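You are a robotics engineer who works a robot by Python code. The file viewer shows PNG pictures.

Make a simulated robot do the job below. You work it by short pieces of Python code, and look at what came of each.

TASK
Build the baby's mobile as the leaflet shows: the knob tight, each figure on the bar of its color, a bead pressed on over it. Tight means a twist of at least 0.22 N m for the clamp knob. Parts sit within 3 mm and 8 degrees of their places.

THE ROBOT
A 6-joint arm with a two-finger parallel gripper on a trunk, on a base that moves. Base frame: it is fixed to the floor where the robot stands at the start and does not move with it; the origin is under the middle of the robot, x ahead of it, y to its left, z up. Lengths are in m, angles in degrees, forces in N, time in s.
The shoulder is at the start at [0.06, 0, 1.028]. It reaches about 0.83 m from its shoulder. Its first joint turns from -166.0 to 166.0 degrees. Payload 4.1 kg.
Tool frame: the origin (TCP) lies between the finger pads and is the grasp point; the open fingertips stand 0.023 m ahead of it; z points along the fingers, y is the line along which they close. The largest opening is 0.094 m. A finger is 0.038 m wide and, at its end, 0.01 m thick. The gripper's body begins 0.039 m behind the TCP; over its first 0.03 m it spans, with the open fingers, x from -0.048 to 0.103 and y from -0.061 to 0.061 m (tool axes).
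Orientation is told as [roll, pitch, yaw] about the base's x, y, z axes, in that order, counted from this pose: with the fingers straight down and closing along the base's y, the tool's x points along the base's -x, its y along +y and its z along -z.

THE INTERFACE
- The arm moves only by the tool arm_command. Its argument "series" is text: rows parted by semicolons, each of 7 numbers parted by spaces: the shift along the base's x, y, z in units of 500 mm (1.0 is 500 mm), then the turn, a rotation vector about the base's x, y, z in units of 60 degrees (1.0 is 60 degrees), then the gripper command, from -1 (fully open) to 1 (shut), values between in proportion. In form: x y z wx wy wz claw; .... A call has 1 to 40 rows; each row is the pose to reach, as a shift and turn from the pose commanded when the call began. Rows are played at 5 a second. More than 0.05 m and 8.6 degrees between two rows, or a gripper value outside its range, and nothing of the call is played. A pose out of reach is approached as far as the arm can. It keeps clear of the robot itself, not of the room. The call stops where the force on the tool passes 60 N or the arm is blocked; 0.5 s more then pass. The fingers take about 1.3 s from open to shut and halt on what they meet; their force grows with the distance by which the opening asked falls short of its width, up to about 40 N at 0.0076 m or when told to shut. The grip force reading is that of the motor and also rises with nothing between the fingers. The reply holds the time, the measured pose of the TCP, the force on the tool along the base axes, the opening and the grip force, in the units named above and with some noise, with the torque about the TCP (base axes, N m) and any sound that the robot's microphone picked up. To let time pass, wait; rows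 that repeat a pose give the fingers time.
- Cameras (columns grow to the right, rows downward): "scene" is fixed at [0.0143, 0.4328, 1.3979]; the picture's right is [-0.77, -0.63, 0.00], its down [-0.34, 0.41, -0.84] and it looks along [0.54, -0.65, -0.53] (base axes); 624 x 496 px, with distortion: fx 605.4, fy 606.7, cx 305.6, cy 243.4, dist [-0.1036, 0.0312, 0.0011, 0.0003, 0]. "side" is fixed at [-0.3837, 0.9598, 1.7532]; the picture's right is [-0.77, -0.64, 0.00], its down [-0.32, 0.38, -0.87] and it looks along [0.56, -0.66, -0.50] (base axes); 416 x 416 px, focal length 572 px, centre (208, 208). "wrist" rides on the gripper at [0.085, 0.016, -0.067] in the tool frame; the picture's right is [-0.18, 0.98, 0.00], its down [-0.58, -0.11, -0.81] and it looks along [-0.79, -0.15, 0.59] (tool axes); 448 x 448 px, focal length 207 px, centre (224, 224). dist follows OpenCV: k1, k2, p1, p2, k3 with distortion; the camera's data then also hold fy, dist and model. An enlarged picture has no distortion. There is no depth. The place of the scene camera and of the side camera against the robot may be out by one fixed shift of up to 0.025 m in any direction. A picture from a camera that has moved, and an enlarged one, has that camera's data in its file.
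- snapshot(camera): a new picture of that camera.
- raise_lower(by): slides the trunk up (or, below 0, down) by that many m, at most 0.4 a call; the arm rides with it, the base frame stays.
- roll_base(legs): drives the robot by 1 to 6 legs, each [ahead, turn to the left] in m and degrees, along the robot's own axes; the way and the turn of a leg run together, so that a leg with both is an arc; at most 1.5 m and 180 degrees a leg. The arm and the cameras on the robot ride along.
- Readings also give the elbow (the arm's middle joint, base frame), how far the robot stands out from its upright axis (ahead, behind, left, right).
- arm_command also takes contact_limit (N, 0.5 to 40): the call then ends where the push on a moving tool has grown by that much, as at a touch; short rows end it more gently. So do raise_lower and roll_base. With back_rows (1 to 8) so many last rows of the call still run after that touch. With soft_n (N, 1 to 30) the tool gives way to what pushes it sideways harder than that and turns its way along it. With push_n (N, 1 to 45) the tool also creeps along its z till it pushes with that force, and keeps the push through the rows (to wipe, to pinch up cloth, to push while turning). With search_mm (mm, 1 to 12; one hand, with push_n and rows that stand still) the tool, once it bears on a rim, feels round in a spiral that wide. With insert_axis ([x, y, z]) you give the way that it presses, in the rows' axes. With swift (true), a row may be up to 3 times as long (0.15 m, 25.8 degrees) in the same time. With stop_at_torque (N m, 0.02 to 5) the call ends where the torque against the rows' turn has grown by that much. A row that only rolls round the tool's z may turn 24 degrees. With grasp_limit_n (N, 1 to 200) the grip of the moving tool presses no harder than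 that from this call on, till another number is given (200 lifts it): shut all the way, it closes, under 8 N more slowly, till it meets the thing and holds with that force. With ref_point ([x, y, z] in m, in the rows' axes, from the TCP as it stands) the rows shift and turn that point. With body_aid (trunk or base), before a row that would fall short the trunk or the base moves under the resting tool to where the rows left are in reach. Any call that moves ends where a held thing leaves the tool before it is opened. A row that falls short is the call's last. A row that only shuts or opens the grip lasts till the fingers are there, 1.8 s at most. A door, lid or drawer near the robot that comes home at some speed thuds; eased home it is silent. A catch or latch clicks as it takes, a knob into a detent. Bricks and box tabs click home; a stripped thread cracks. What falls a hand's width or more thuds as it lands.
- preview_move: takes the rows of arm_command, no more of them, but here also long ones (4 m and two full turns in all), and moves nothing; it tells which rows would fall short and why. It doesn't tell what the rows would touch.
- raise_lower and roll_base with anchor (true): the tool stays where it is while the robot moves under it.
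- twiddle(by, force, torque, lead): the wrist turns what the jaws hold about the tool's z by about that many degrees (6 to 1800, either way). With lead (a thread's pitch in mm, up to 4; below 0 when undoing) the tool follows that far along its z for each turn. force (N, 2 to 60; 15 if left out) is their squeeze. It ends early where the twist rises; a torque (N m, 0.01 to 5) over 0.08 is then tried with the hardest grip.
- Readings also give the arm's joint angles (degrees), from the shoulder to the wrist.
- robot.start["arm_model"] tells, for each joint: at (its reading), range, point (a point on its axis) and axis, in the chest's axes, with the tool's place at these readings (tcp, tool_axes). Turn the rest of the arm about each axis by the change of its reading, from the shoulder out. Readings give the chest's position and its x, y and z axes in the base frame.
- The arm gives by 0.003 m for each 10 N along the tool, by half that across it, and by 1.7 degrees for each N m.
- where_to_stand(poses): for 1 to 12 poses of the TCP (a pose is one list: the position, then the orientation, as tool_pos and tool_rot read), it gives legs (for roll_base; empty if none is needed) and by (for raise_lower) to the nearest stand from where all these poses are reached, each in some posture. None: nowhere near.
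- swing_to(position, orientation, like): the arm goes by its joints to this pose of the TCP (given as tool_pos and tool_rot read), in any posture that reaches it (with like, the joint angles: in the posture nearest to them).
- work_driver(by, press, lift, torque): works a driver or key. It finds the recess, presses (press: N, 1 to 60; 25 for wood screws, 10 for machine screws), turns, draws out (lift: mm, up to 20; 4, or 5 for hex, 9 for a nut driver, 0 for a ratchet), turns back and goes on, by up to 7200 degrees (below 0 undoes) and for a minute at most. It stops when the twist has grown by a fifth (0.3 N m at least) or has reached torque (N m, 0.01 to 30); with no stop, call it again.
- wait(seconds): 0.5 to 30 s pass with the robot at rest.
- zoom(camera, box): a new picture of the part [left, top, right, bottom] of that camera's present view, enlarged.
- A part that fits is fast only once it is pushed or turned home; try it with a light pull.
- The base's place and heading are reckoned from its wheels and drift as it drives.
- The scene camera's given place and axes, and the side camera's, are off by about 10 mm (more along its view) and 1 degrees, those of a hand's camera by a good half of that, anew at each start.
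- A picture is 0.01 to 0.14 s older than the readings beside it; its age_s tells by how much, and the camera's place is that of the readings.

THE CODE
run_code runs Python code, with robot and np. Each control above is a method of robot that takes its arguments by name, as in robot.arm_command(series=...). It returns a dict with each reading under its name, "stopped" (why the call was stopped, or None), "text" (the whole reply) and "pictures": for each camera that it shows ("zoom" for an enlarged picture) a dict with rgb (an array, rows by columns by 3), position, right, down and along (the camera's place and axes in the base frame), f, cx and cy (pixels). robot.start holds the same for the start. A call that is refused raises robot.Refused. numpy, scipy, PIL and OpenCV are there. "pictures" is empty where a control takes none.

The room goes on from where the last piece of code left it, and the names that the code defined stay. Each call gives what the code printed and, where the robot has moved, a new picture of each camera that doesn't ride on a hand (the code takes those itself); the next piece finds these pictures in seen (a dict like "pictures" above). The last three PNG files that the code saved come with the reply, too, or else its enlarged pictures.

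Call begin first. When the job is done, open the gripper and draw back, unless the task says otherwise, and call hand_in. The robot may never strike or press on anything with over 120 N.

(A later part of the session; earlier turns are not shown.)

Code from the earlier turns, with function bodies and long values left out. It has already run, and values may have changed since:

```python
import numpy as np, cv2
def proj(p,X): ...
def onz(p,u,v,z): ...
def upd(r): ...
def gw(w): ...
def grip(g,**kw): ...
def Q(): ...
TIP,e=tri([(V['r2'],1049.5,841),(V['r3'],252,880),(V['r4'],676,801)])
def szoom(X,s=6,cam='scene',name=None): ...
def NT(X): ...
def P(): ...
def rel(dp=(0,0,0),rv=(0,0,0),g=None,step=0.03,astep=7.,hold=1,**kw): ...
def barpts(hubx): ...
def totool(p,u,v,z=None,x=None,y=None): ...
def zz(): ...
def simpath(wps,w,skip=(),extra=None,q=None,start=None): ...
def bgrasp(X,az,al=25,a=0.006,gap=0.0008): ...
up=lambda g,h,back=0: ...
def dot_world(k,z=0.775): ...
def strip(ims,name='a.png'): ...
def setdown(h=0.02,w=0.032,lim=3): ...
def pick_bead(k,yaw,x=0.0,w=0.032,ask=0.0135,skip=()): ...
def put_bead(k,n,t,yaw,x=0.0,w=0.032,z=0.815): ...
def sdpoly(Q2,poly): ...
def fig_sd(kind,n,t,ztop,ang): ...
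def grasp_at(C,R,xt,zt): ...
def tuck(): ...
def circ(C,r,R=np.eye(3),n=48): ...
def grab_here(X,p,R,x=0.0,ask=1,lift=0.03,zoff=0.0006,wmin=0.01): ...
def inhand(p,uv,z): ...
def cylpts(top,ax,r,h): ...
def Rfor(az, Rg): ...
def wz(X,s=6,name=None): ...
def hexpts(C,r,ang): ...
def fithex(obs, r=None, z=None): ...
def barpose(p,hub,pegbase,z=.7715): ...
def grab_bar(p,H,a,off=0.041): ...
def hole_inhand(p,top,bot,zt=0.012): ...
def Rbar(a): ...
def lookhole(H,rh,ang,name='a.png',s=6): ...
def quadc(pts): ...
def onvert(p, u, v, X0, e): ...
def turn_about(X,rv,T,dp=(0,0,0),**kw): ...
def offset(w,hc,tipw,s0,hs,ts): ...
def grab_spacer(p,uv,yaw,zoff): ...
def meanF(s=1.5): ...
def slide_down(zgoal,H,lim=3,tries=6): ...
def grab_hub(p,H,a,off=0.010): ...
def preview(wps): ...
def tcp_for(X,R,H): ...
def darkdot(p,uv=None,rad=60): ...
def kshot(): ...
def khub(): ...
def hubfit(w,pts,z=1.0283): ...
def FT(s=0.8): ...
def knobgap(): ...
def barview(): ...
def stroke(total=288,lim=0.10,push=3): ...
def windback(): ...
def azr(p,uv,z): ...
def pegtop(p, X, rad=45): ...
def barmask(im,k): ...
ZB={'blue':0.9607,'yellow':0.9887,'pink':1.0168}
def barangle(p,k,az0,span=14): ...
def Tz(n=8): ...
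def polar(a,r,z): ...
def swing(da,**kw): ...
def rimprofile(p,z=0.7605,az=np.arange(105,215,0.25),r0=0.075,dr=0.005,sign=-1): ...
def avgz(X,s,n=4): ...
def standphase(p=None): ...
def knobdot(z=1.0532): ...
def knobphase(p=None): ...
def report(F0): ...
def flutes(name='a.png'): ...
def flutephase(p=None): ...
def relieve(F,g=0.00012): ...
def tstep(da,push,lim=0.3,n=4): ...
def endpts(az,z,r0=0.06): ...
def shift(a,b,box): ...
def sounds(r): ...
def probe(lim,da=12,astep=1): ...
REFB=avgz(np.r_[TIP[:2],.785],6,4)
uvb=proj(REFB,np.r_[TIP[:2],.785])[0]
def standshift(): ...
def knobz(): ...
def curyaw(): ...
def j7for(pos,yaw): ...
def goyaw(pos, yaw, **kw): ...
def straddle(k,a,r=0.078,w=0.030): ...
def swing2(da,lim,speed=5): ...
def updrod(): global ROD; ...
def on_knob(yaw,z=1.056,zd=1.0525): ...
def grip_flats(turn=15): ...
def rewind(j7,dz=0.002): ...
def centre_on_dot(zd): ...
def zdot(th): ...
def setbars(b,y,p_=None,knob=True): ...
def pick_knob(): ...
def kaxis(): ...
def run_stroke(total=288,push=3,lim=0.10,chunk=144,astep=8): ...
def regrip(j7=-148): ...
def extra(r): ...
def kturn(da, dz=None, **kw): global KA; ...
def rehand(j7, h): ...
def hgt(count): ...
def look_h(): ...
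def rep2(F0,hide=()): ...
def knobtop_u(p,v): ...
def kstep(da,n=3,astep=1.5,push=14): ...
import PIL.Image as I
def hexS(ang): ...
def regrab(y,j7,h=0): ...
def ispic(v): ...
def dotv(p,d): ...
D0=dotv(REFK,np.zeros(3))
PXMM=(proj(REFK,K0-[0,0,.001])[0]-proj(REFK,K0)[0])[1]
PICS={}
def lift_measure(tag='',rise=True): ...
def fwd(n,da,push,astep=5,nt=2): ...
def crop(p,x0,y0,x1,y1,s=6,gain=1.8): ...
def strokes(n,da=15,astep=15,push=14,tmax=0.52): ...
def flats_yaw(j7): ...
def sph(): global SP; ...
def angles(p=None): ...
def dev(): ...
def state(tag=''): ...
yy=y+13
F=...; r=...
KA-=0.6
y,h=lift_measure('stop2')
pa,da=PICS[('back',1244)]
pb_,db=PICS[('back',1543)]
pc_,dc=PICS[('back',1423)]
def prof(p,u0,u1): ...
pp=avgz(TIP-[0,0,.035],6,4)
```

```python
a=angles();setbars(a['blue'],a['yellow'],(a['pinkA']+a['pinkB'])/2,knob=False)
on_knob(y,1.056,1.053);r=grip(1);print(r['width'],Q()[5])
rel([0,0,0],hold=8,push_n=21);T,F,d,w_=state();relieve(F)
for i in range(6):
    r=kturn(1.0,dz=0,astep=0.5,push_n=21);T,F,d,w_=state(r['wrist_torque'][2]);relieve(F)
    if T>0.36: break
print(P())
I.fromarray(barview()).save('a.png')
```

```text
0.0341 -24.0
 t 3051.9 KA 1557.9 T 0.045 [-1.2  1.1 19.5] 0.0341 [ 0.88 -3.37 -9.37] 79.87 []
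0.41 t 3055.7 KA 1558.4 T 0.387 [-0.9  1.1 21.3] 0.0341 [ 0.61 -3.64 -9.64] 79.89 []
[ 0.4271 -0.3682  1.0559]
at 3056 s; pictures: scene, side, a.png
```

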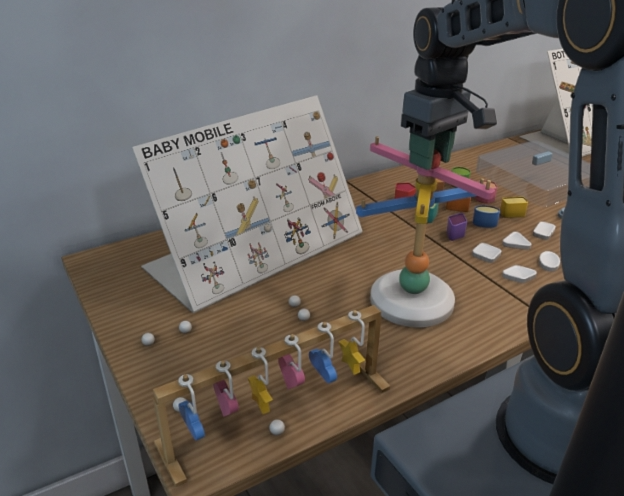

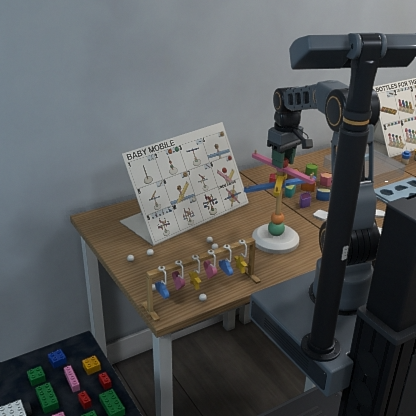

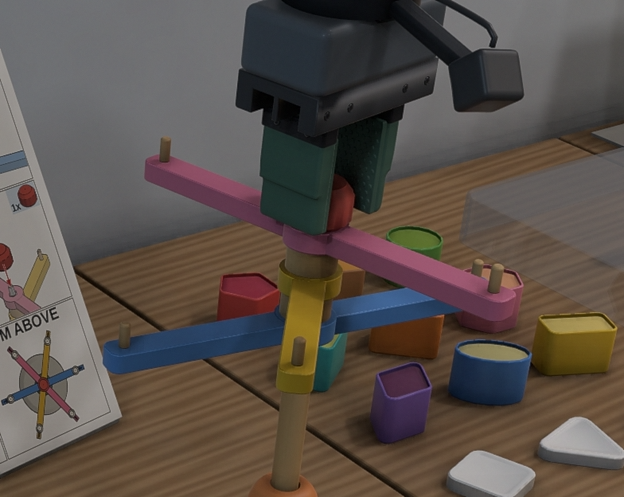

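```python
for i in range(8):
    r=kturn(-2.5,dz=0,astep=0.5,push_n=14);T,F,d,w_=state(r['wrist_torque'][2]);relieve(F)
    if T<-0.2: break
I.fromarray(barview()).save('a.png')
```

```text
-0.07 t 3059.6 KA 1556.9 T -0.01 [ 1.2  2.6 14.6] 0.0341 [ 1.13 -2.62 -8.25] 79.87 []
-0.1 t 3064.1 KA 1554.4 T -0.05 [ 1.  -0.9 12.3] 0.0341 [ 1.88 -1.12 -6.  ] 79.87 []
-0.12 t 3068.1 KA 1552.3 T 0.0 [ 1.1 -1.  14.8] 0.0339 [ 2.38  0.38 -3.75] 79.87 []
-0.07 t 3072.0 KA 1550.1 T -0.048 [ 0.8 -1.1 14.7] 0.0339 [ 3.13  1.88 -1.5 ] 79.87 []
-0.14 t 3076.1 KA 1547.7 T -0.038 [ 1.  -1.  12.6] 0.0339 [3.64 3.39 0.89] 79.86 []
-0.09 t 3080.0 KA 1545.5 T -0.04 [ 1.1 -1.2 12.5] 0.0339 [4.39 4.64 3.14] 79.86 []
-0.18 t 3084.4 KA 1543.2 T -0.07 [ 1.2 -0.8 15.1] 0.0339 [4.91 6.16 5.53] 79.84 []
-0.21 t 3088.3 KA 1541.1 T -0.06 [ 0.5 -1.5 12.6] 0.0339 [5.62 7.37 7.75] 79.88 []
at 3089 s; pictures: scene, side, a.png
```

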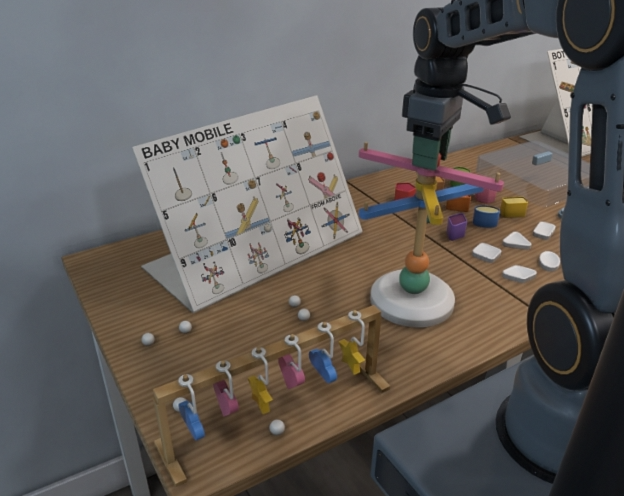

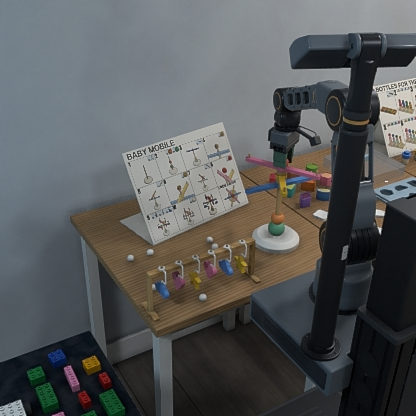

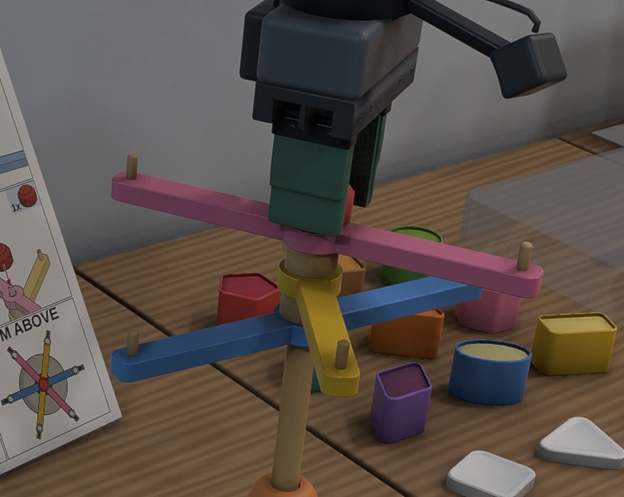

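```python
r=kturn(14,dz=0,astep=7,push_n=14);T,F,d,w_=state(r['wrist_torque'][2]);relieve(F)
for i in range(8):
    r=kturn(1.5,dz=0,astep=0.5,push_n=14);T,F,d,w_=state(r['wrist_torque'][2]);relieve(F)
    if T>0.3: break
I.fromarray(barview()).save('a.png')
```

```text
0.23 t 3092.4 KA 1554.5 T 0.085 [ 1.3 -0.9 15.1] 0.0339 [4.64 5.14 3.77] 79.86 []
0.12 t 3096.4 KA 1555.7 T 0.08 [-1.   1.4 12.5] 0.0339 [4.1  4.1  2.47] 79.9 []
0.11 t 3100.4 KA 1557.2 T 0.068 [-0.8  1.2 14.9] 0.0339 [3.64 3.14 1.02] 79.86 []
0.25 t 3104.0 KA 1558.2 T 0.265 [-0.8  1.1 12.6] 0.0339 [3.42 2.67 0.05] 79.83 []
0.58 t 3107.5 KA 1558.8 T 0.528 [-1.1  1.  12.6] 0.0339 [ 3.41  2.41 -0.09] 79.84 []
at 3107 s; pictures: scene, side, a.png
```

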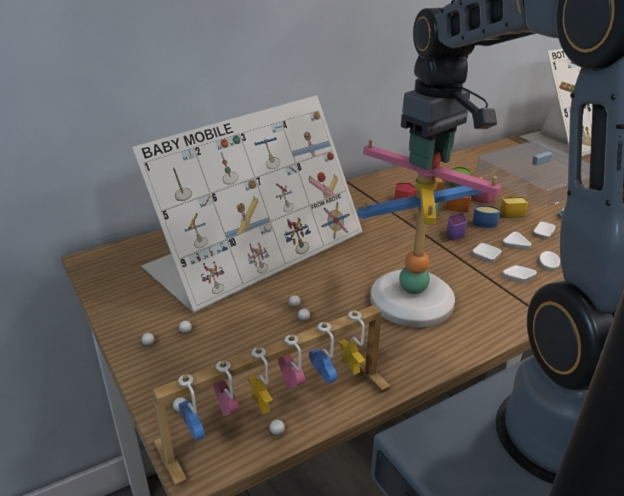

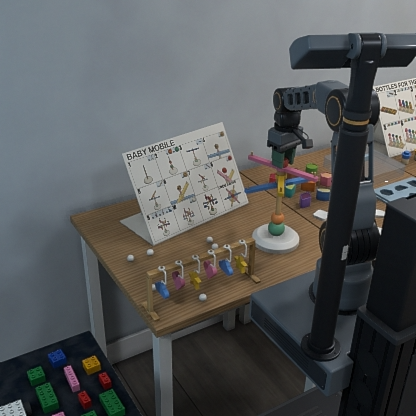

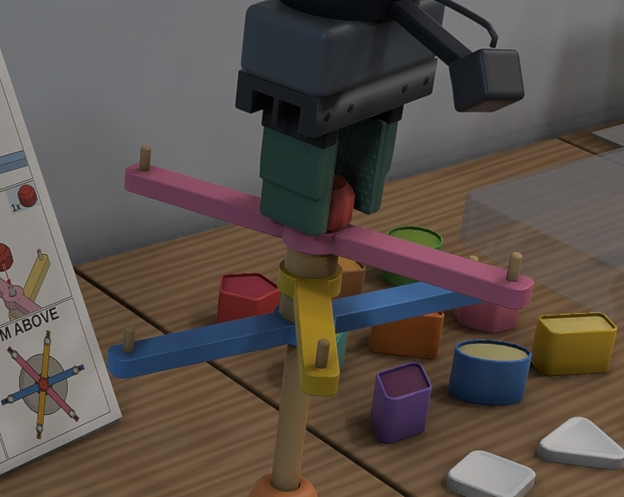

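```python
def newgrip(j7):
    # let go, wind the wrist beside the knob, centre and take the flats
    grip(gw(0.046));a=30*round((Q()[5]-j7)/30)
    rel([0,0,0],[0,0,a/2],astep=15,hold=0);rel([0,0,0],[0,0,a/2],astep=15,hold=2)
    centre_on_dot(1.053+hgt(KA)/1000);r=grip(1);relieve(np.array(r['contact_force']));return r['width']
def run_to(K,da=30,push=5,astep=12):
    s=np.sign(K-KA)
    while abs(K-KA)>1.5:
        if s*Q()[5]>135-min(da,abs(K-KA)): print('grip',newgrip(-s*140),round(KA))
        r=kturn(s*min(da,abs(K-KA)),dz=0,astep=astep,push_n=push);F=np.array(r['contact_force']);relieve(F)
        print(f"{KA:.0f}:{r['wrist_torque'][2]}/{np.hypot(*F[:2]):.1f}",end=' ')
        if r['stopped'] or extra(r): print(r['stopped'],extra(r));break
    print()
rel([0,0,0],[0,0,1.2],hold=1);KA=1557.5
run_to(1440,da=15,push=13,astep=7.5);run_to(1300,push=8);run_to(900)
y,h=lift_measure('back') if False else (0,0)
print(P(),dev(),standshift())
I.fromarray(barview()).save('a.png')
```

```text
1543:-0.1/2.9 1529:-0.24/3.4 1514:-0.25/1.6 1499:-0.24/3.8 1484:-0.22/0.9 1469:-0.06/1.9 1454:-0.14/1.6 grip 0.034 1454
1440:-0.09/5.7 
1411:-0.09/4.4 1381:-0.1/4.0 1351:-0.11/6.8 1321:-0.08/6.0 1300:-0.16/5.8 
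1271:-0.11/7.9 1241:-0.1/6.8 1211:-0.06/6.1 1181:-0.07/5.1 grip 0.0339 1181
1151:-0.06/5.9 1121:-0.09/7.0 1091:-0.08/6.6 1061:-0.06/6.8 1030:-0.03/5.5 1001:-0.03/6.4 971:-0.03/5.2 942:-0.07/3.9 911:-0.02/5.2 grip 0.0339 911
900:-0.05/0.5 
[ 0.4327 -0.3679  1.0575] [-14.08 -16.08 -21.2 ] [ 0.0042 -0.0021  0.    ]
at 3176 s; pictures: scene, side, a.png
```

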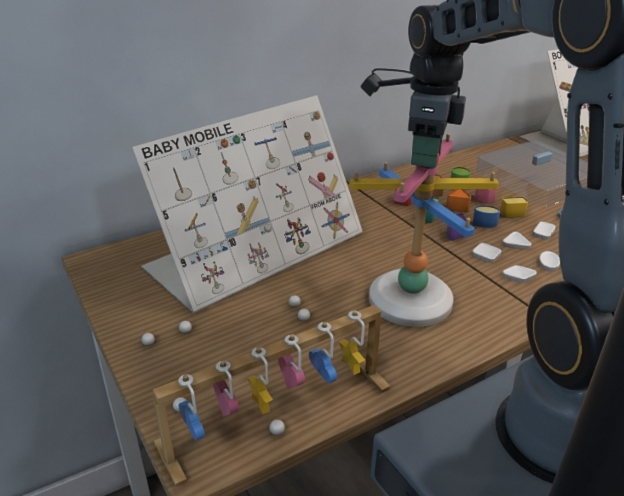

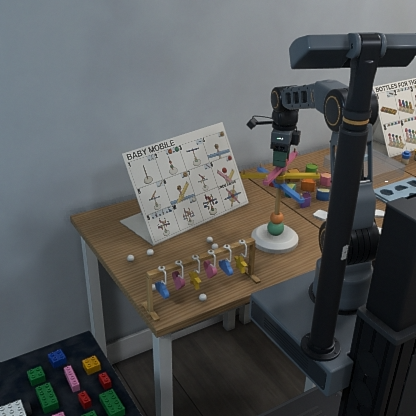

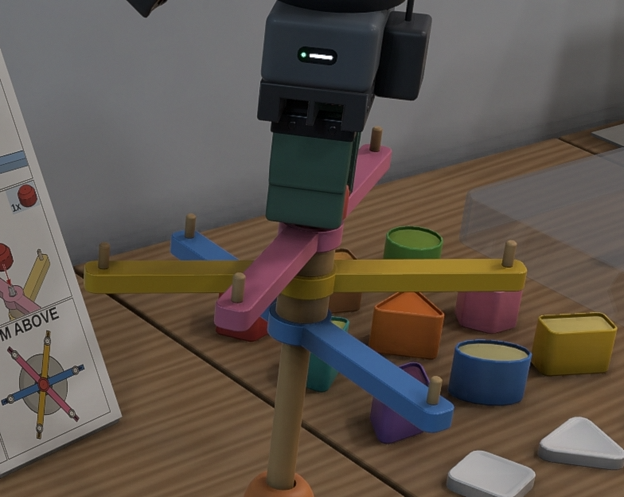

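```python
print(Tz(2))
y=curyaw();grip(gw(0.046));rel([0,0,1.112-P()[2]],step=0.014,hold=1)
p=szoom(TIP-[0,0,.03],3)
def wide(p,k):
    m=barmask(p['rgb'],k).astype(np.float32);A=np.arange(0,180,1.);sc=[]
    for a in A:
        s=0
        for b in (a,a+180):
            uv=cv2.convexHull(proj(p,endpts(b,ZB[k])).astype(np.int32));mm=np.zeros(m.shape,np.uint8);cv2.fillConvexPoly(mm,uv,1);s+=(m*mm).sum()/max(1,mm.sum())
        sc.append(s)
    return A[np.argmax(sc)]
updrod()
print({k:wide(p,k) for k in ('blue','yellow','pink')},standphase())
d=standshift();pp=avgz(TIP,6,4);print(knobz(),dotv(pp,d)/PXMM-D0/PXMM)
I.fromarray(p['rgb']).save('a.png');I.fromarray(pp['rgb'].astype(np.uint8)).save('b.png');I.fromarray(szoom(np.r_[TIP[:2],.80],4)['rgb']).save('c.png')
```

```text
(array([ 0.065,  0.095, -0.035]), array([0.1, 0.3, 7.1]))
stand shift [ 4.675  -0.6334]
{'blue': np.float64(176.0), 'yellow': np.float64(60.0), 'pink': np.float64(120.0)} (np.float64(83.55), np.float64(0.063))
(np.float64(1.52), array([ 4.6765, -0.6308])) [ 0.3698 -1.4862]
at 3179 s; pictures: scene, side, a.png, b.png, c.png
```

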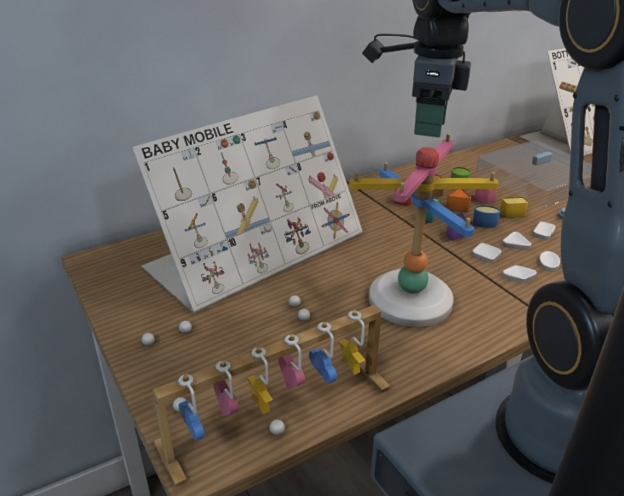

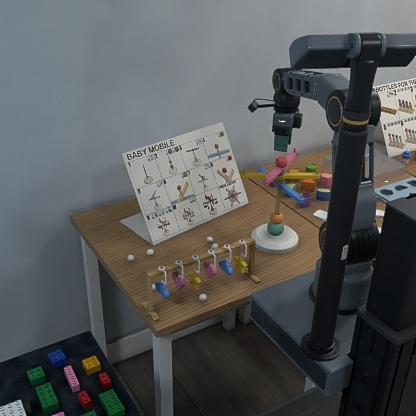

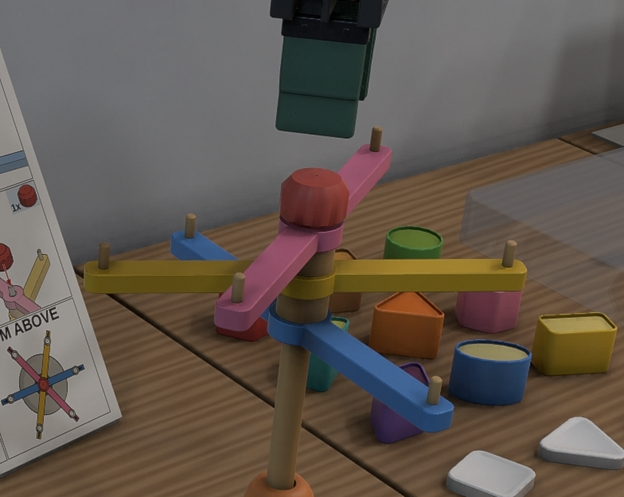

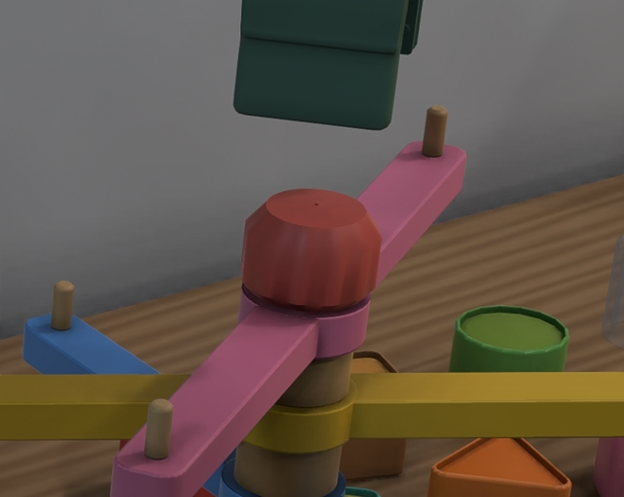

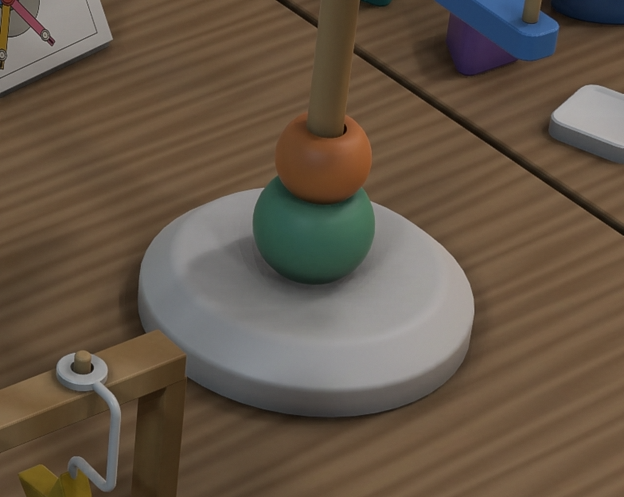

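```python
SP=173.55;setbars(176,240,300,knob=False)
def side():
    for i in range(4):
        F=np.array(upd(robot.wait(seconds=0.5))['mean force']);n=np.hypot(*F[:2])
        if n<1.3: break
        rel(np.r_[F[:2]/n*(0.00014*n+(0.0004 if n>3.5 else 0)),0],hold=1)
    return F
def fresh(j7,h):
    y=curyaw()
    if P()[2]<1.09: grip(gw(0.046));rel([0,0,1.10-P()[2]],step=0.014,hold=0)
    a=30*round((Q()[5]-j7)/30);on_knob(y+a,1.056+h/1000,1.053+h/1000);grip_flats()
def run_to(K,da=20,push=7,astep=10):
    s=np.sign(K-KA)
    while abs(K-KA)>1.5:
        if s*Q()[5]>150-min(da,abs(K-KA)): fresh(-s*135,hgt(KA))
        r=kturn(s*min(da,abs(K-KA)),dz=0,astep=astep,push_n=push);F=np.array(r['contact_force'])
        if np.hypot(*F[:2])>1.5: side()
        print(f"{KA:.0f}:{r['wrist_torque'][2]}/{np.hypot(*F[:2]):.1f}",end=' ')
        if r['stopped'] or extra(r): print(r['stopped'],extra(r));break
    print()
KA=1000.
fresh(135,1.6);rel([0,0,0],hold=4,push_n=7);run_to(720)
y=curyaw();grip(gw(0.046));rel([0,0,1.112-P()[2]],step=0.014,hold=1)
def hdot():
    d=standshift();pp=avgz(TIP,6,4);hk=knobz()[0];e=(dotv(pp,d+[0,0,hk/1000])-D0)/PXMM;return round(hk-e[1],3),hk,NT(d)[:2]*1000
print(KA,hdot(),sph())
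I.fromarray(barview()).save('a.png')
```

```text
grip 0.0338 [-0.5  1.   0.1]
980:-0.02/4.5 960:-0.02/4.3 941:-0.05/4.0 920:-0.03/4.7 901:-0.01/3.1 880:-0.03/0.7 861:-0.07/3.8 840:-0.01/3.0 821:-0.01/3.7 801:-0.09/2.8 781:0.0/2.1 761:-0.05/2.6 741:-0.08/4.5 grip 0.034 [-0.6  2.   0.2]
721:-0.07/2.9 
721.2000000000002 (np.float64(2.45), np.float64(2.488), array([ 4.6875, -0.6321])) 173.62
at 3252 s; pictures: scene, side, a.png
```

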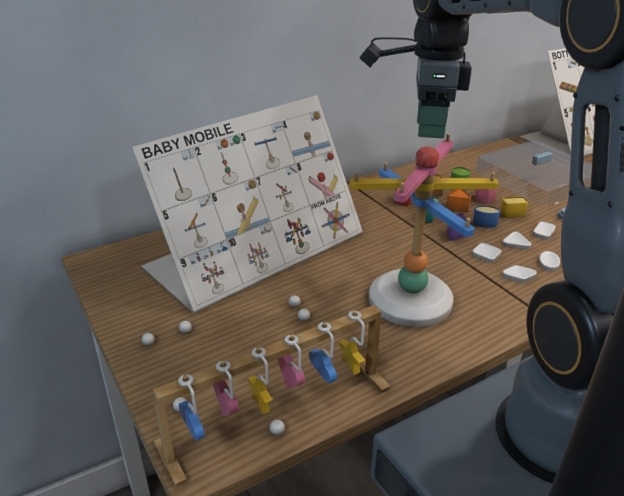

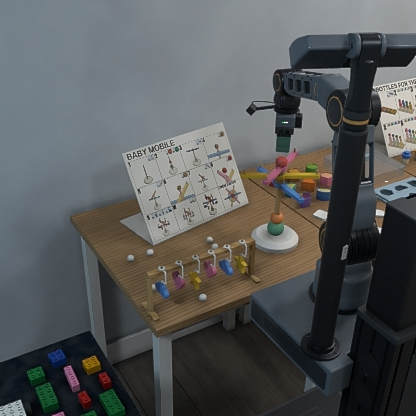

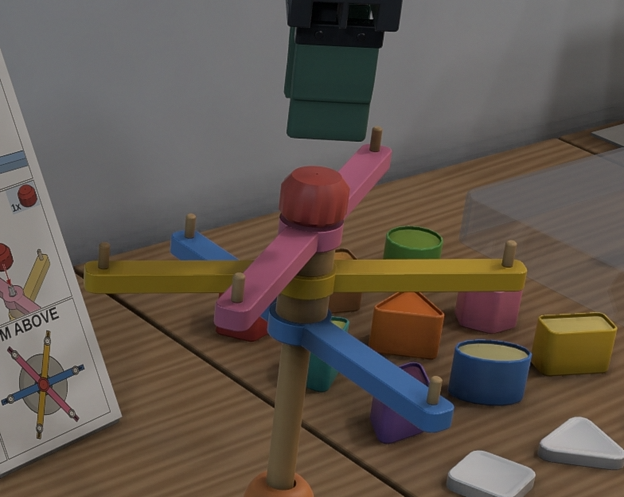

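```python
nb=avgz(np.r_[TIP[:2],.785],6,4)
for bx in [(200,120,590,460),(330,330,590,470),(420,200,600,400),(180,380,420,480),(60,110,180,230),(400,110,580,230)]:
    d=shift(REFB,nb,bx);print(bx,np.round(d,2),NT(onz(REFB,*(uvb+d),.785)-onz(REFB,*uvb,.785))[:2]*1000)
I.fromarray(np.hstack([REFB['rgb'],nb['rgb']]).astype(np.uint8)).save('a.png')
```

```text
(200, 120, 590, 460) [-8.37 -8.63] [ 4.6851 -0.6263]
(330, 330, 590, 470) [-8.64 -9.71] [ 5.1543 -0.9071]
(420, 200, 600, 400) [-8.77 -8.96] [ 4.8771 -0.6295]
(180, 380, 420, 480) [-7.49 -9.62] [ 4.9422 -1.1769]
(60, 110, 180, 230) [-7.43 -7.44] [ 4.07  -0.484]
(400, 110, 580, 230) [-6.77 -7.14] [ 3.8501 -0.5581]
at 3252 s; pictures: a.png
```

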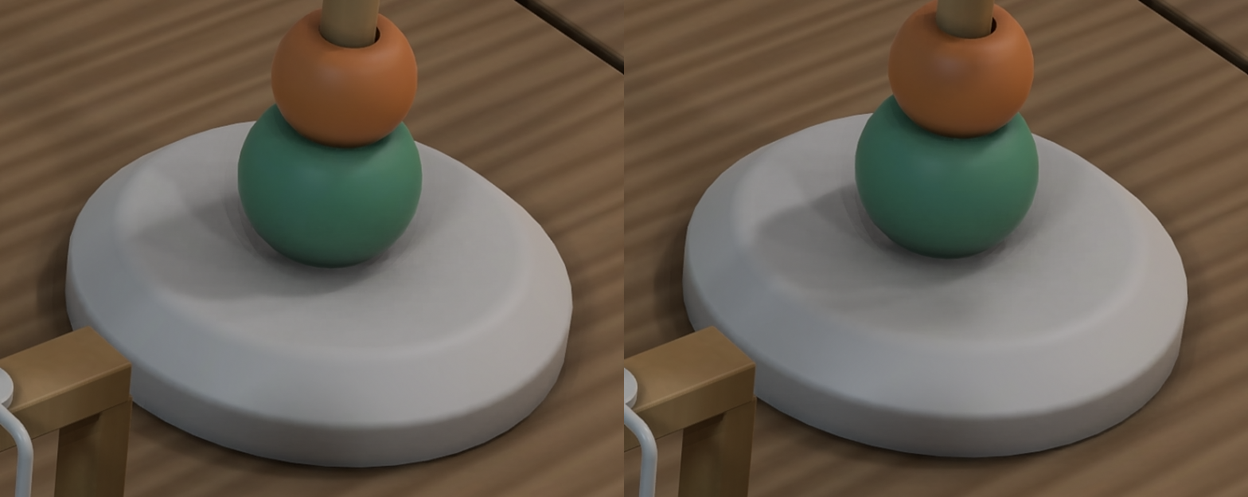

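```python
fresh(135,2.45);rel([0,0,0],hold=4,push_n=7);run_to(230,da=20)
y=curyaw();grip(gw(0.046));rel([0,0,1.115-P()[2]],step=0.014,hold=1)
print(KA,hdot(),sph())
I.fromarray(szoom(TIP,6)['rgb']).save('a.png')
```

```text
grip 0.034 [ 0.3  0.4 -0. ]
701:-0.02/2.9 682:-0.01/0.1 662:-0.07/3.4 641:-0.05/2.9 621:-0.05/2.3 602:-0.02/1.1 582:-0.06/3.3 561:-0.06/3.0 541:-0.07/3.2 521:-0.06/1.3 501:-0.02/1.3 481:-0.03/4.0 462:-0.01/0.7 441:-0.04/3.3 grip 0.0342 [-0.4  0.4  0.2]
421:-0.02/4.3 401:-0.05/0.5 381:-0.02/2.9 361:-0.04/4.6 341:-0.06/2.2 321:-0.03/4.6 301:-0.05/2.6 281:-0.06/4.0 261:-0.04/2.7 241:-0.07/3.4 230:-0.02/1.4 
230.19999999999987 (np.float64(4.138), np.float64(4.203), array([ 4.7013, -0.6087])) 173.57
at 3349 s; pictures: scene, side, a.png
```

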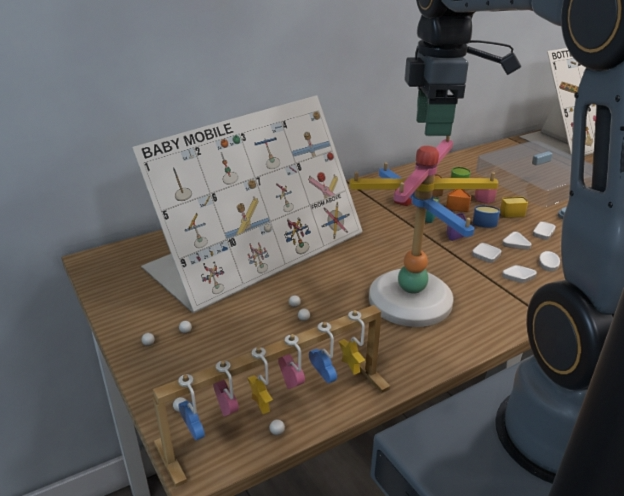

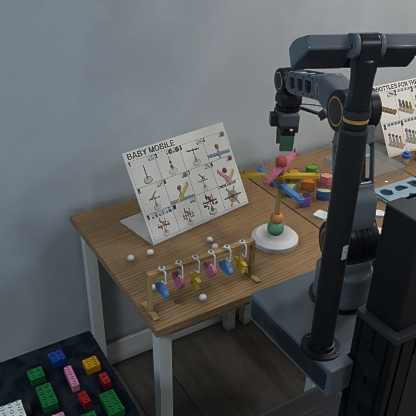

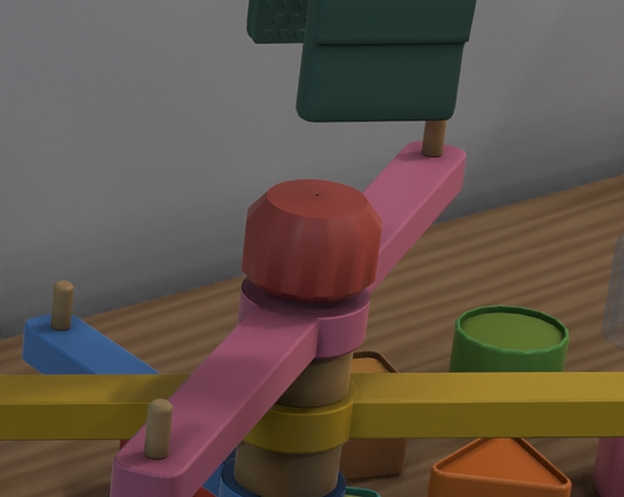

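```python
fresh(140,4.15);rel([0,0,0],hold=4,push_n=5)
def pulltest():
    F=side();dz=(F[2]+2.5)*0.00031;rel([0,0,dz],hold=2);F2=np.array(upd(robot.wait(seconds=0.5))['mean force'])
    if F2[2]<-1.3: rel([0,0,-dz],hold=0)
    return F2[2]
for i in range(14):
    r=kturn(-20,dz=0,astep=10,push_n=5);f=pulltest();print(round(KA),r['wrist_torque'][2],f,extra(r),end='; ')
    if f>-1.3: break
print(Q()[5],P())
I.fromarray(szoom(TIP,6)['rgb']).save('a.png')
```

```text
grip 0.0341 [-0.5  2.5  0. ]
210 -0.06 -0.1 []; 114.3 [ 0.4339 -0.3678  1.0608]
at 3369 s; pictures: scene, side, a.png
```

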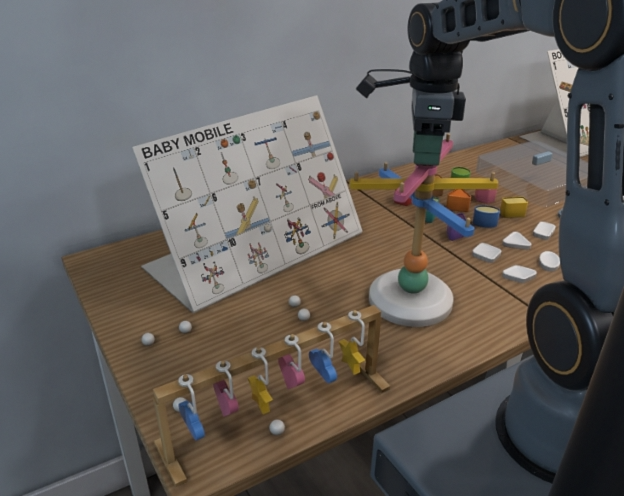

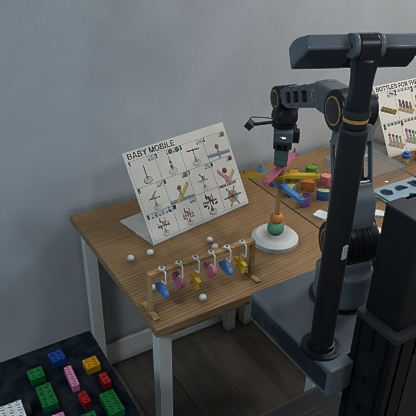

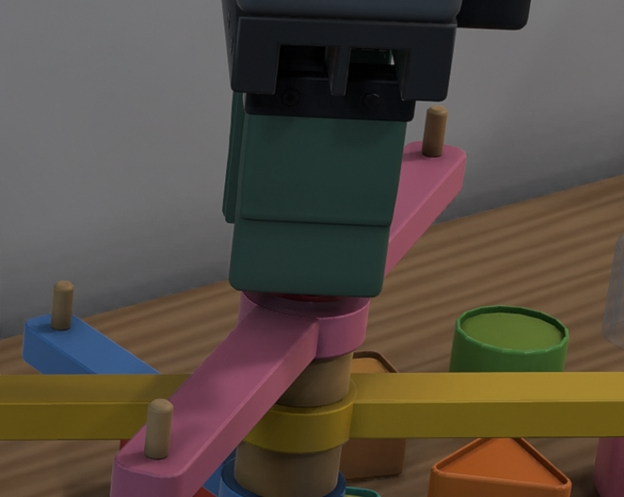

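```python
for i in range(4):
    rel([0,0,0.0005],hold=2);F=np.array(upd(robot.wait(seconds=0.5))['mean force']);print(F,P())
    if F[2]<-2: break
I.fromarray(szoom(TIP,6)['rgb']).save('a.png')
```

```text
[-0.33 -0.37 -0.01] [ 0.4339 -0.3678  1.0608]
[-0.7   0.16 -3.2 ] [ 0.434  -0.3678  1.0608]
at 3372 s; pictures: scene, side, a.png
```

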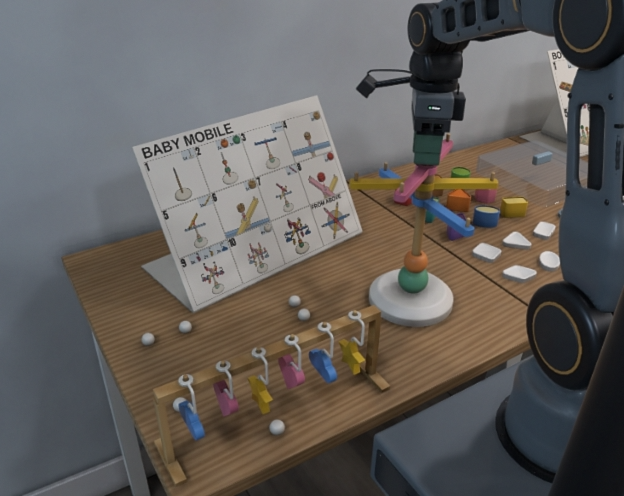

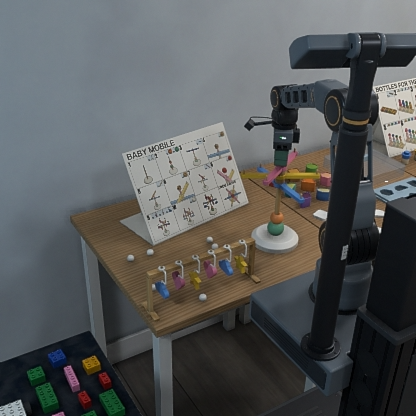

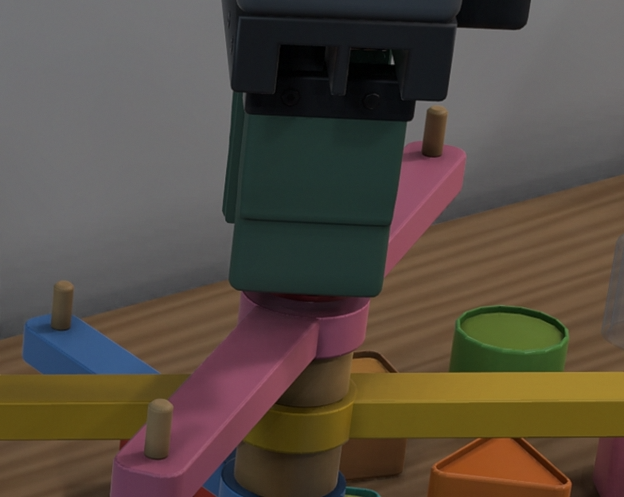

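```python
def pulltest():
    F=side();z0=P()[2];tot=max(0,F[2])*0.00031+0.0008;rel([0,0,tot],hold=1)
    for i in range(5):
        F2=np.array(upd(robot.wait(seconds=0.5))['mean force'])
        if F2[2]<-1.8: rel([0,0,-tot],hold=0);return F2[2]
        if P()[2]-z0>0.0012: break
        rel([0,0,0.0007],hold=1);tot+=0.0007
    return F2[2]
rel([0,0,-0.002],hold=1)
for i in range(13):
    r=kturn(-20,dz=0,astep=10,push_n=5);f=pulltest();print(round(KA),r['wrist_torque'][2],f,round(P()[2],4),extra(r),end='; ')
    if f>-1.3: break
print(Q()[5],P())
I.fromarray(szoom(TIP,6)['rgb']).save('a.png')
```

```text
190 -0.04 -2.74 1.0614 []; 170 -0.06 -2.69 1.0611 []; 150 -0.05 -2.79 1.0619 []; 130 -0.06 -2.14 1.0614 []; 110 -0.06 -2.71 1.061 []; 90 -0.05 -2.32 1.0615 []; 70 0.01 -2.81 1.0619 []; 50 -0.09 -2.4 1.0623 []; 30 -0.05 -3.01 1.062 []; 10 -0.01 -2.82 1.0616 []; -10 -0.05 -2.92 1.0623 []; -30 -0.05 -2.42 1.0619 []; -49 -0.03 -2.5 1.062 []; -146.8 [ 0.4317 -0.3706  1.062 ]
at 3456 s; pictures: scene, side, a.png
```

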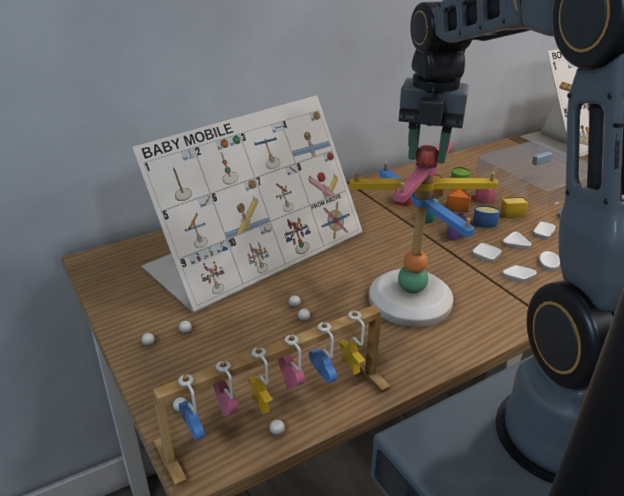

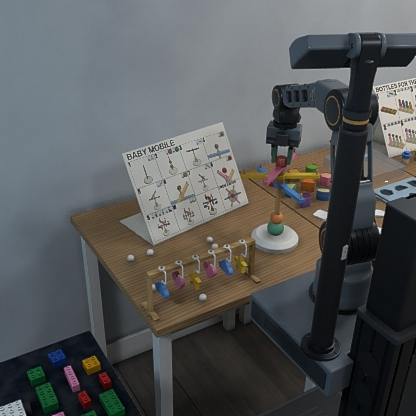

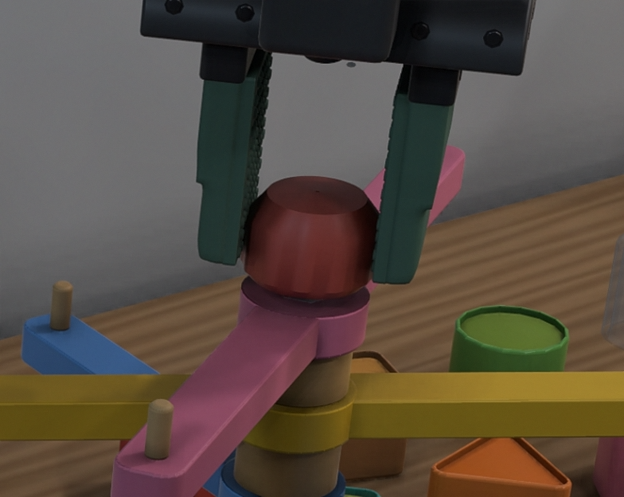

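```python
y=curyaw();grip(gw(0.046));rel([0,0,1.117-P()[2]],step=0.014,hold=1)
print(KA,hdot(),sph())
fresh(140,5.1);rel([0,0,0],hold=4,push_n=5)
for i in range(18):
    r=kturn(-15,dz=0,astep=10,push_n=5);f=pulltest();print(round(KA),r['wrist_torque'][2],f,round(P()[2],4),extra(r),end='; ')
    if f>-1.3: break
print(Q()[5],P())
I.fromarray(szoom(TIP,6)['rgb']).save('a.png')
```

```text
-49.400000000000084 (np.float64(5.178), np.float64(5.21), array([ 4.7152, -0.5353])) 173.75
grip 0.0342 [ 0.1  1.8 -0.1]
-64 -0.02 -2.69 1.0614 []; -80 -0.03 -3.03 1.0602 []; -94 -0.02 0.28 1.0616 []; 108.8 [ 0.4321 -0.3669  1.0616]
at 3498 s; pictures: scene, side, a.png
```

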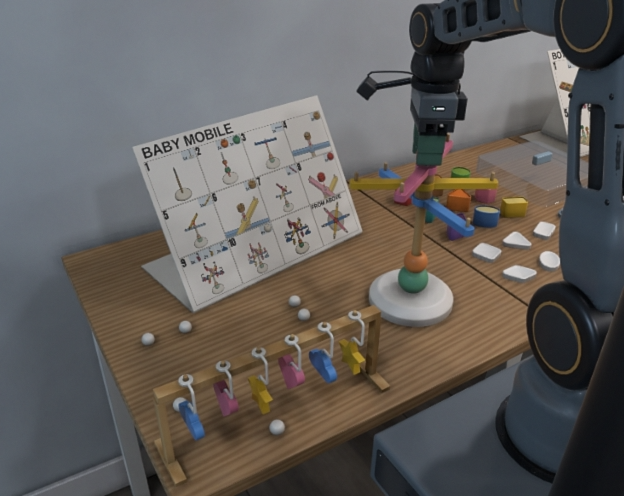

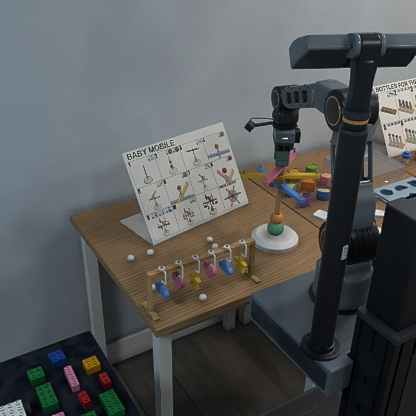

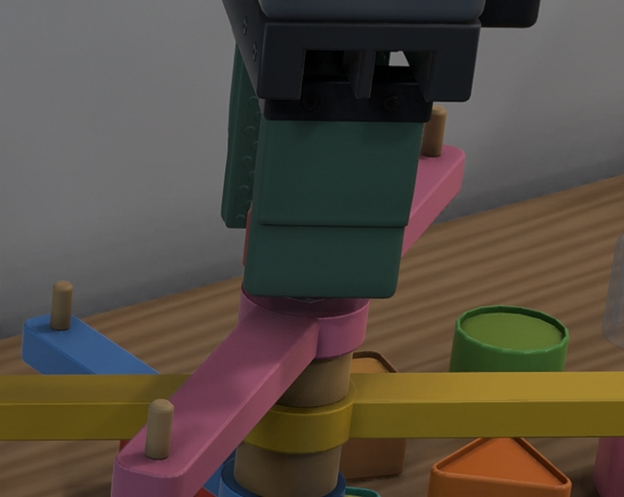

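```python
rel([0,0,0.002],hold=1);print(side(),P())
for i in range(7): rel([0,0,0],[0,0,20],astep=10,hold=1);F=side()
print(F,Q()[5],sph())
r=rel([0,0,-0.006],step=0.001,contact_limit=3,hold=1);print(r['stopped'],P(),extra(r),side())
rel([0,0,0],hold=4,push_n=6);print(P(),pulltest(),P())
KA=0.
y=curyaw();grip(gw(0.046));rel([0,0,1.117-P()[2]],step=0.014,hold=1)
print(KA,hdot(),sph(),knobphase())
I.fromarray(szoom(TIP,6)['rgb']).save('a.png')
```

```text
[-0.02  0.34 -0.35] [ 0.4309 -0.367   1.0629]
[-0.7  -0.86 -0.04] -31.5 173.7
stopped in row 4: the force on the tool changed by as much as was asked; the commanded pose now lies on the row's line, as far along as the tool got [ 0.4293 -0.3671  1.0606] ["stopped in row 4: the force on the tool changed by as much as was asked; the commanded pose now lies on the row's line, as far along as the tool got"] [-0.68 -0.34 -0.19]
[ 0.4303 -0.3683  1.0609] 0.07 [ 0.4311 -0.3674  1.0625]
0.0 (np.float64(5.305), np.float64(5.27), array([ 4.7827, -0.5405])) 173.67 (np.float64(20.6), np.float64(0.0088))
at 3526 s; pictures: scene, side, a.png
```

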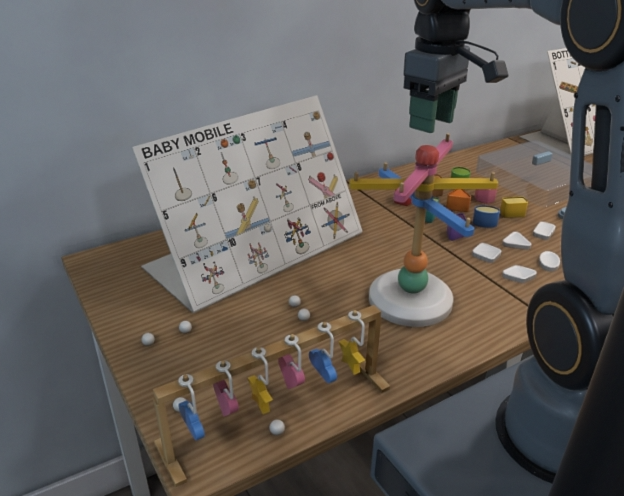

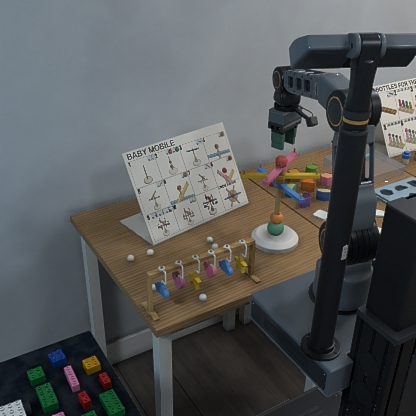

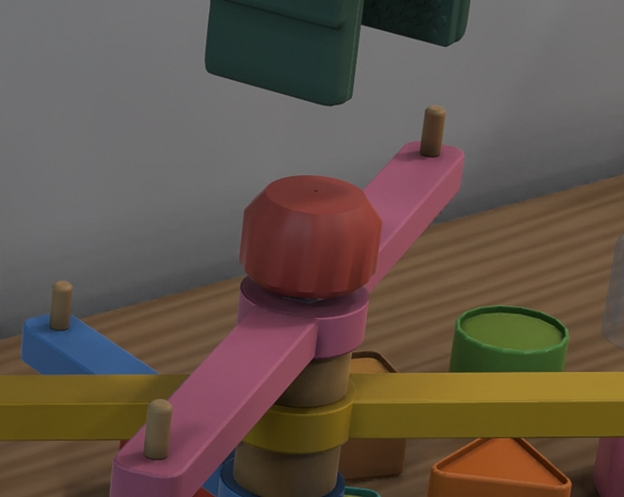

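```python
def hdot():
    d=standshift();pp=avgz(TIP,6,4);hk=knobz()[0];e=(dotv(pp,d+[0,0,hk/1000])-D0)/PXMM;return 'h',round(hk-e[1],3),'x',round(e[0],3),hk,NT(d)[:2]*1000
print(hdot())
fresh(-130,5.3);rel([0,0,0],hold=4,push_n=6)
for i in range(4):
    r=kturn(15,dz=0,astep=7.5,push_n=6);f=pulltest();print(round(KA),r['wrist_torque'][2],f,round(P()[2],4),extra(r),end='; ')
    if f<-1.3: break
    rel([0,0,-0.004],step=0.001,contact_limit=3,hold=1)
run_to(120,push=6)
y=curyaw();grip(gw(0.046));rel([0,0,1.117-P()[2]],step=0.014,hold=1)
print(KA,hdot(),sph())
I.fromarray(szoom(TIP,6)['rgb']).save('a.png')
```

```text
('h', np.float64(5.313), 'x', np.float64(-0.264), np.float64(5.273), array([ 4.7757, -0.5424]))
grip 0.034 [ 0.2  0.2 -0. ]
14 0.04 -0.2 1.0621 []; 29 0.07 -2.29 1.0598 []; 49:0.04/2.9 69:0.0/2.1 89:0.04/1.1 109:0.03/3.1 120:0.04/1.6 
120.10000000000001 ('h', np.float64(4.974), 'x', np.float64(0.163), np.float64(5.053), array([ 4.7928, -0.5333])) 173.68
at 3563 s; pictures: scene, side, a.png
```

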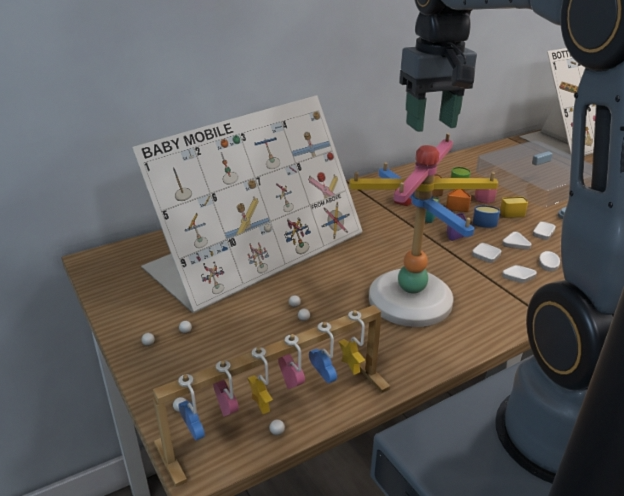

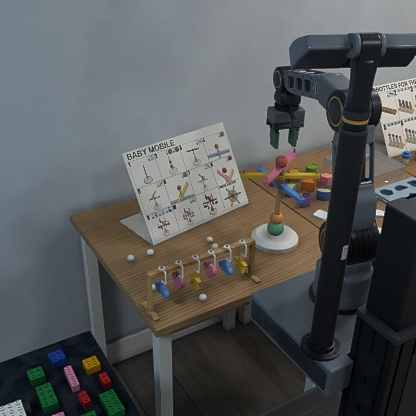

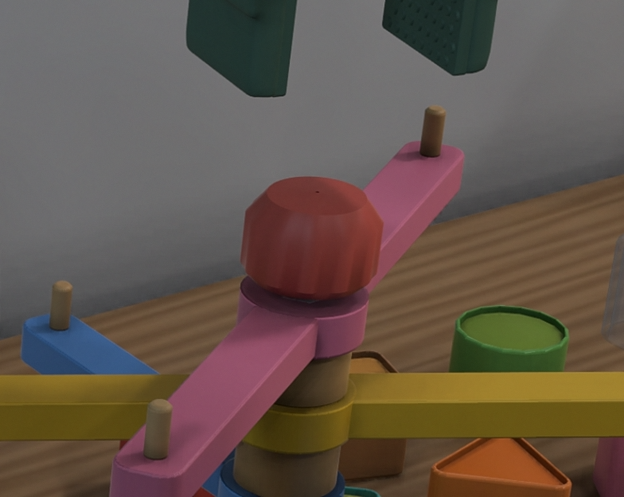

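```python
KA=97.
def hgt(count): return 5.31-count*1.25/360
fresh(-135,hgt(KA));rel([0,0,0],hold=4,push_n=7);run_to(660,da=20)
print(sph())
I.fromarray(szoom(TIP,6)['rgb']).save('a.png')
```

```text
grip 0.0337 [0.2 0.  0.4]
117:0.0/0.5 137:0.0/0.6 156:0.04/2.6 177:0.06/0.4 197:0.04/3.1 217:0.05/0.6 237:0.04/0.5 257:0.06/1.3 277:0.02/3.0 296:0.02/1.0 316:0.03/2.6 337:0.02/0.6 356:0.05/2.9 grip 0.0339 [ 2.3  0.2 -0.2]
376:0.03/0.1 396:0.0/1.1 416:0.06/2.6 436:0.04/0.8 456:0.0/4.0 475:0.03/2.6 495:0.01/4.2 515:0.03/1.6 535:0.03/1.9 556:0.05/3.1 576:0.02/1.6 596:0.05/1.7 616:0.0/1.2 636:0.07/3.9 grip 0.034 [ 1.1 -0.2  0.4]
656:0.04/0.8 660:-0.01/0.4 
173.64
at 3666 s; pictures: scene, side, a.png
```

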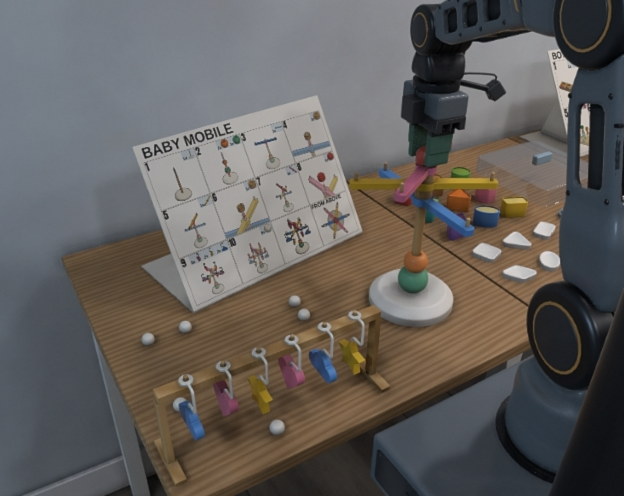

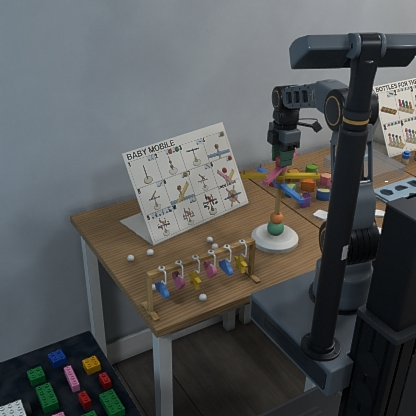

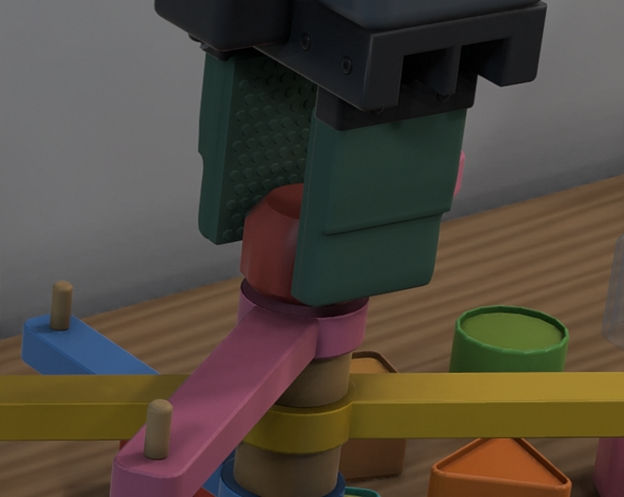

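```python
run_to(1230,da=20)
y=curyaw();grip(gw(0.046));rel([0,0,1.115-P()[2]],step=0.014,hold=1)
print(KA,hgt(KA),hdot(),sph(),knobphase())
print({k:wide(szoom(TIP-[0,0,.03],3),k) for k in ('blue','yellow','pink')},dev())
I.fromarray(szoom(TIP,6)['rgb']).save('a.png')
```

```text
680:0.05/2.3 700:0.05/1.3 720:0.05/2.8 740:0.05/2.2 760:0.05/1.6 780:0.02/1.8 800:0.01/4.2 820:0.02/1.8 840:0.06/2.0 860:0.05/0.8 880:0.04/4.0 900:0.07/2.9 grip 0.0339 [-0.5 -0.4 -0.1]
920:0.05/2.9 940:-0.02/2.9 960:0.04/2.4 980:0.03/3.5 1000:0.06/0.2 1020:0.05/4.1 1040:0.08/3.2 1060:0.05/3.1 1080:0.03/3.5 1100:-0.01/0.1 1120:0.04/3.2 1140:0.03/4.0 1160:0.03/2.6 grip 0.034 [ 1.  -0.2  0.2]
1180:0.02/0.3 1200:0.07/3.3 1220:0.07/1.1 1230:0.04/0.2 
1229.7999999999997 1.0398611111111116 ('h', np.float64(1.011), 'x', np.float64(0.199), np.float64(0.999), array([ 4.7445, -0.5554])) 173.7 (np.float64(27.7), np.float64(0.0204))
{'blue': np.float64(176.0), 'yellow': np.float64(60.0), 'pink': np.float64(121.0)} [3.07 7.07 6.82]
at 3776 s; pictures: scene, side, a.png
```

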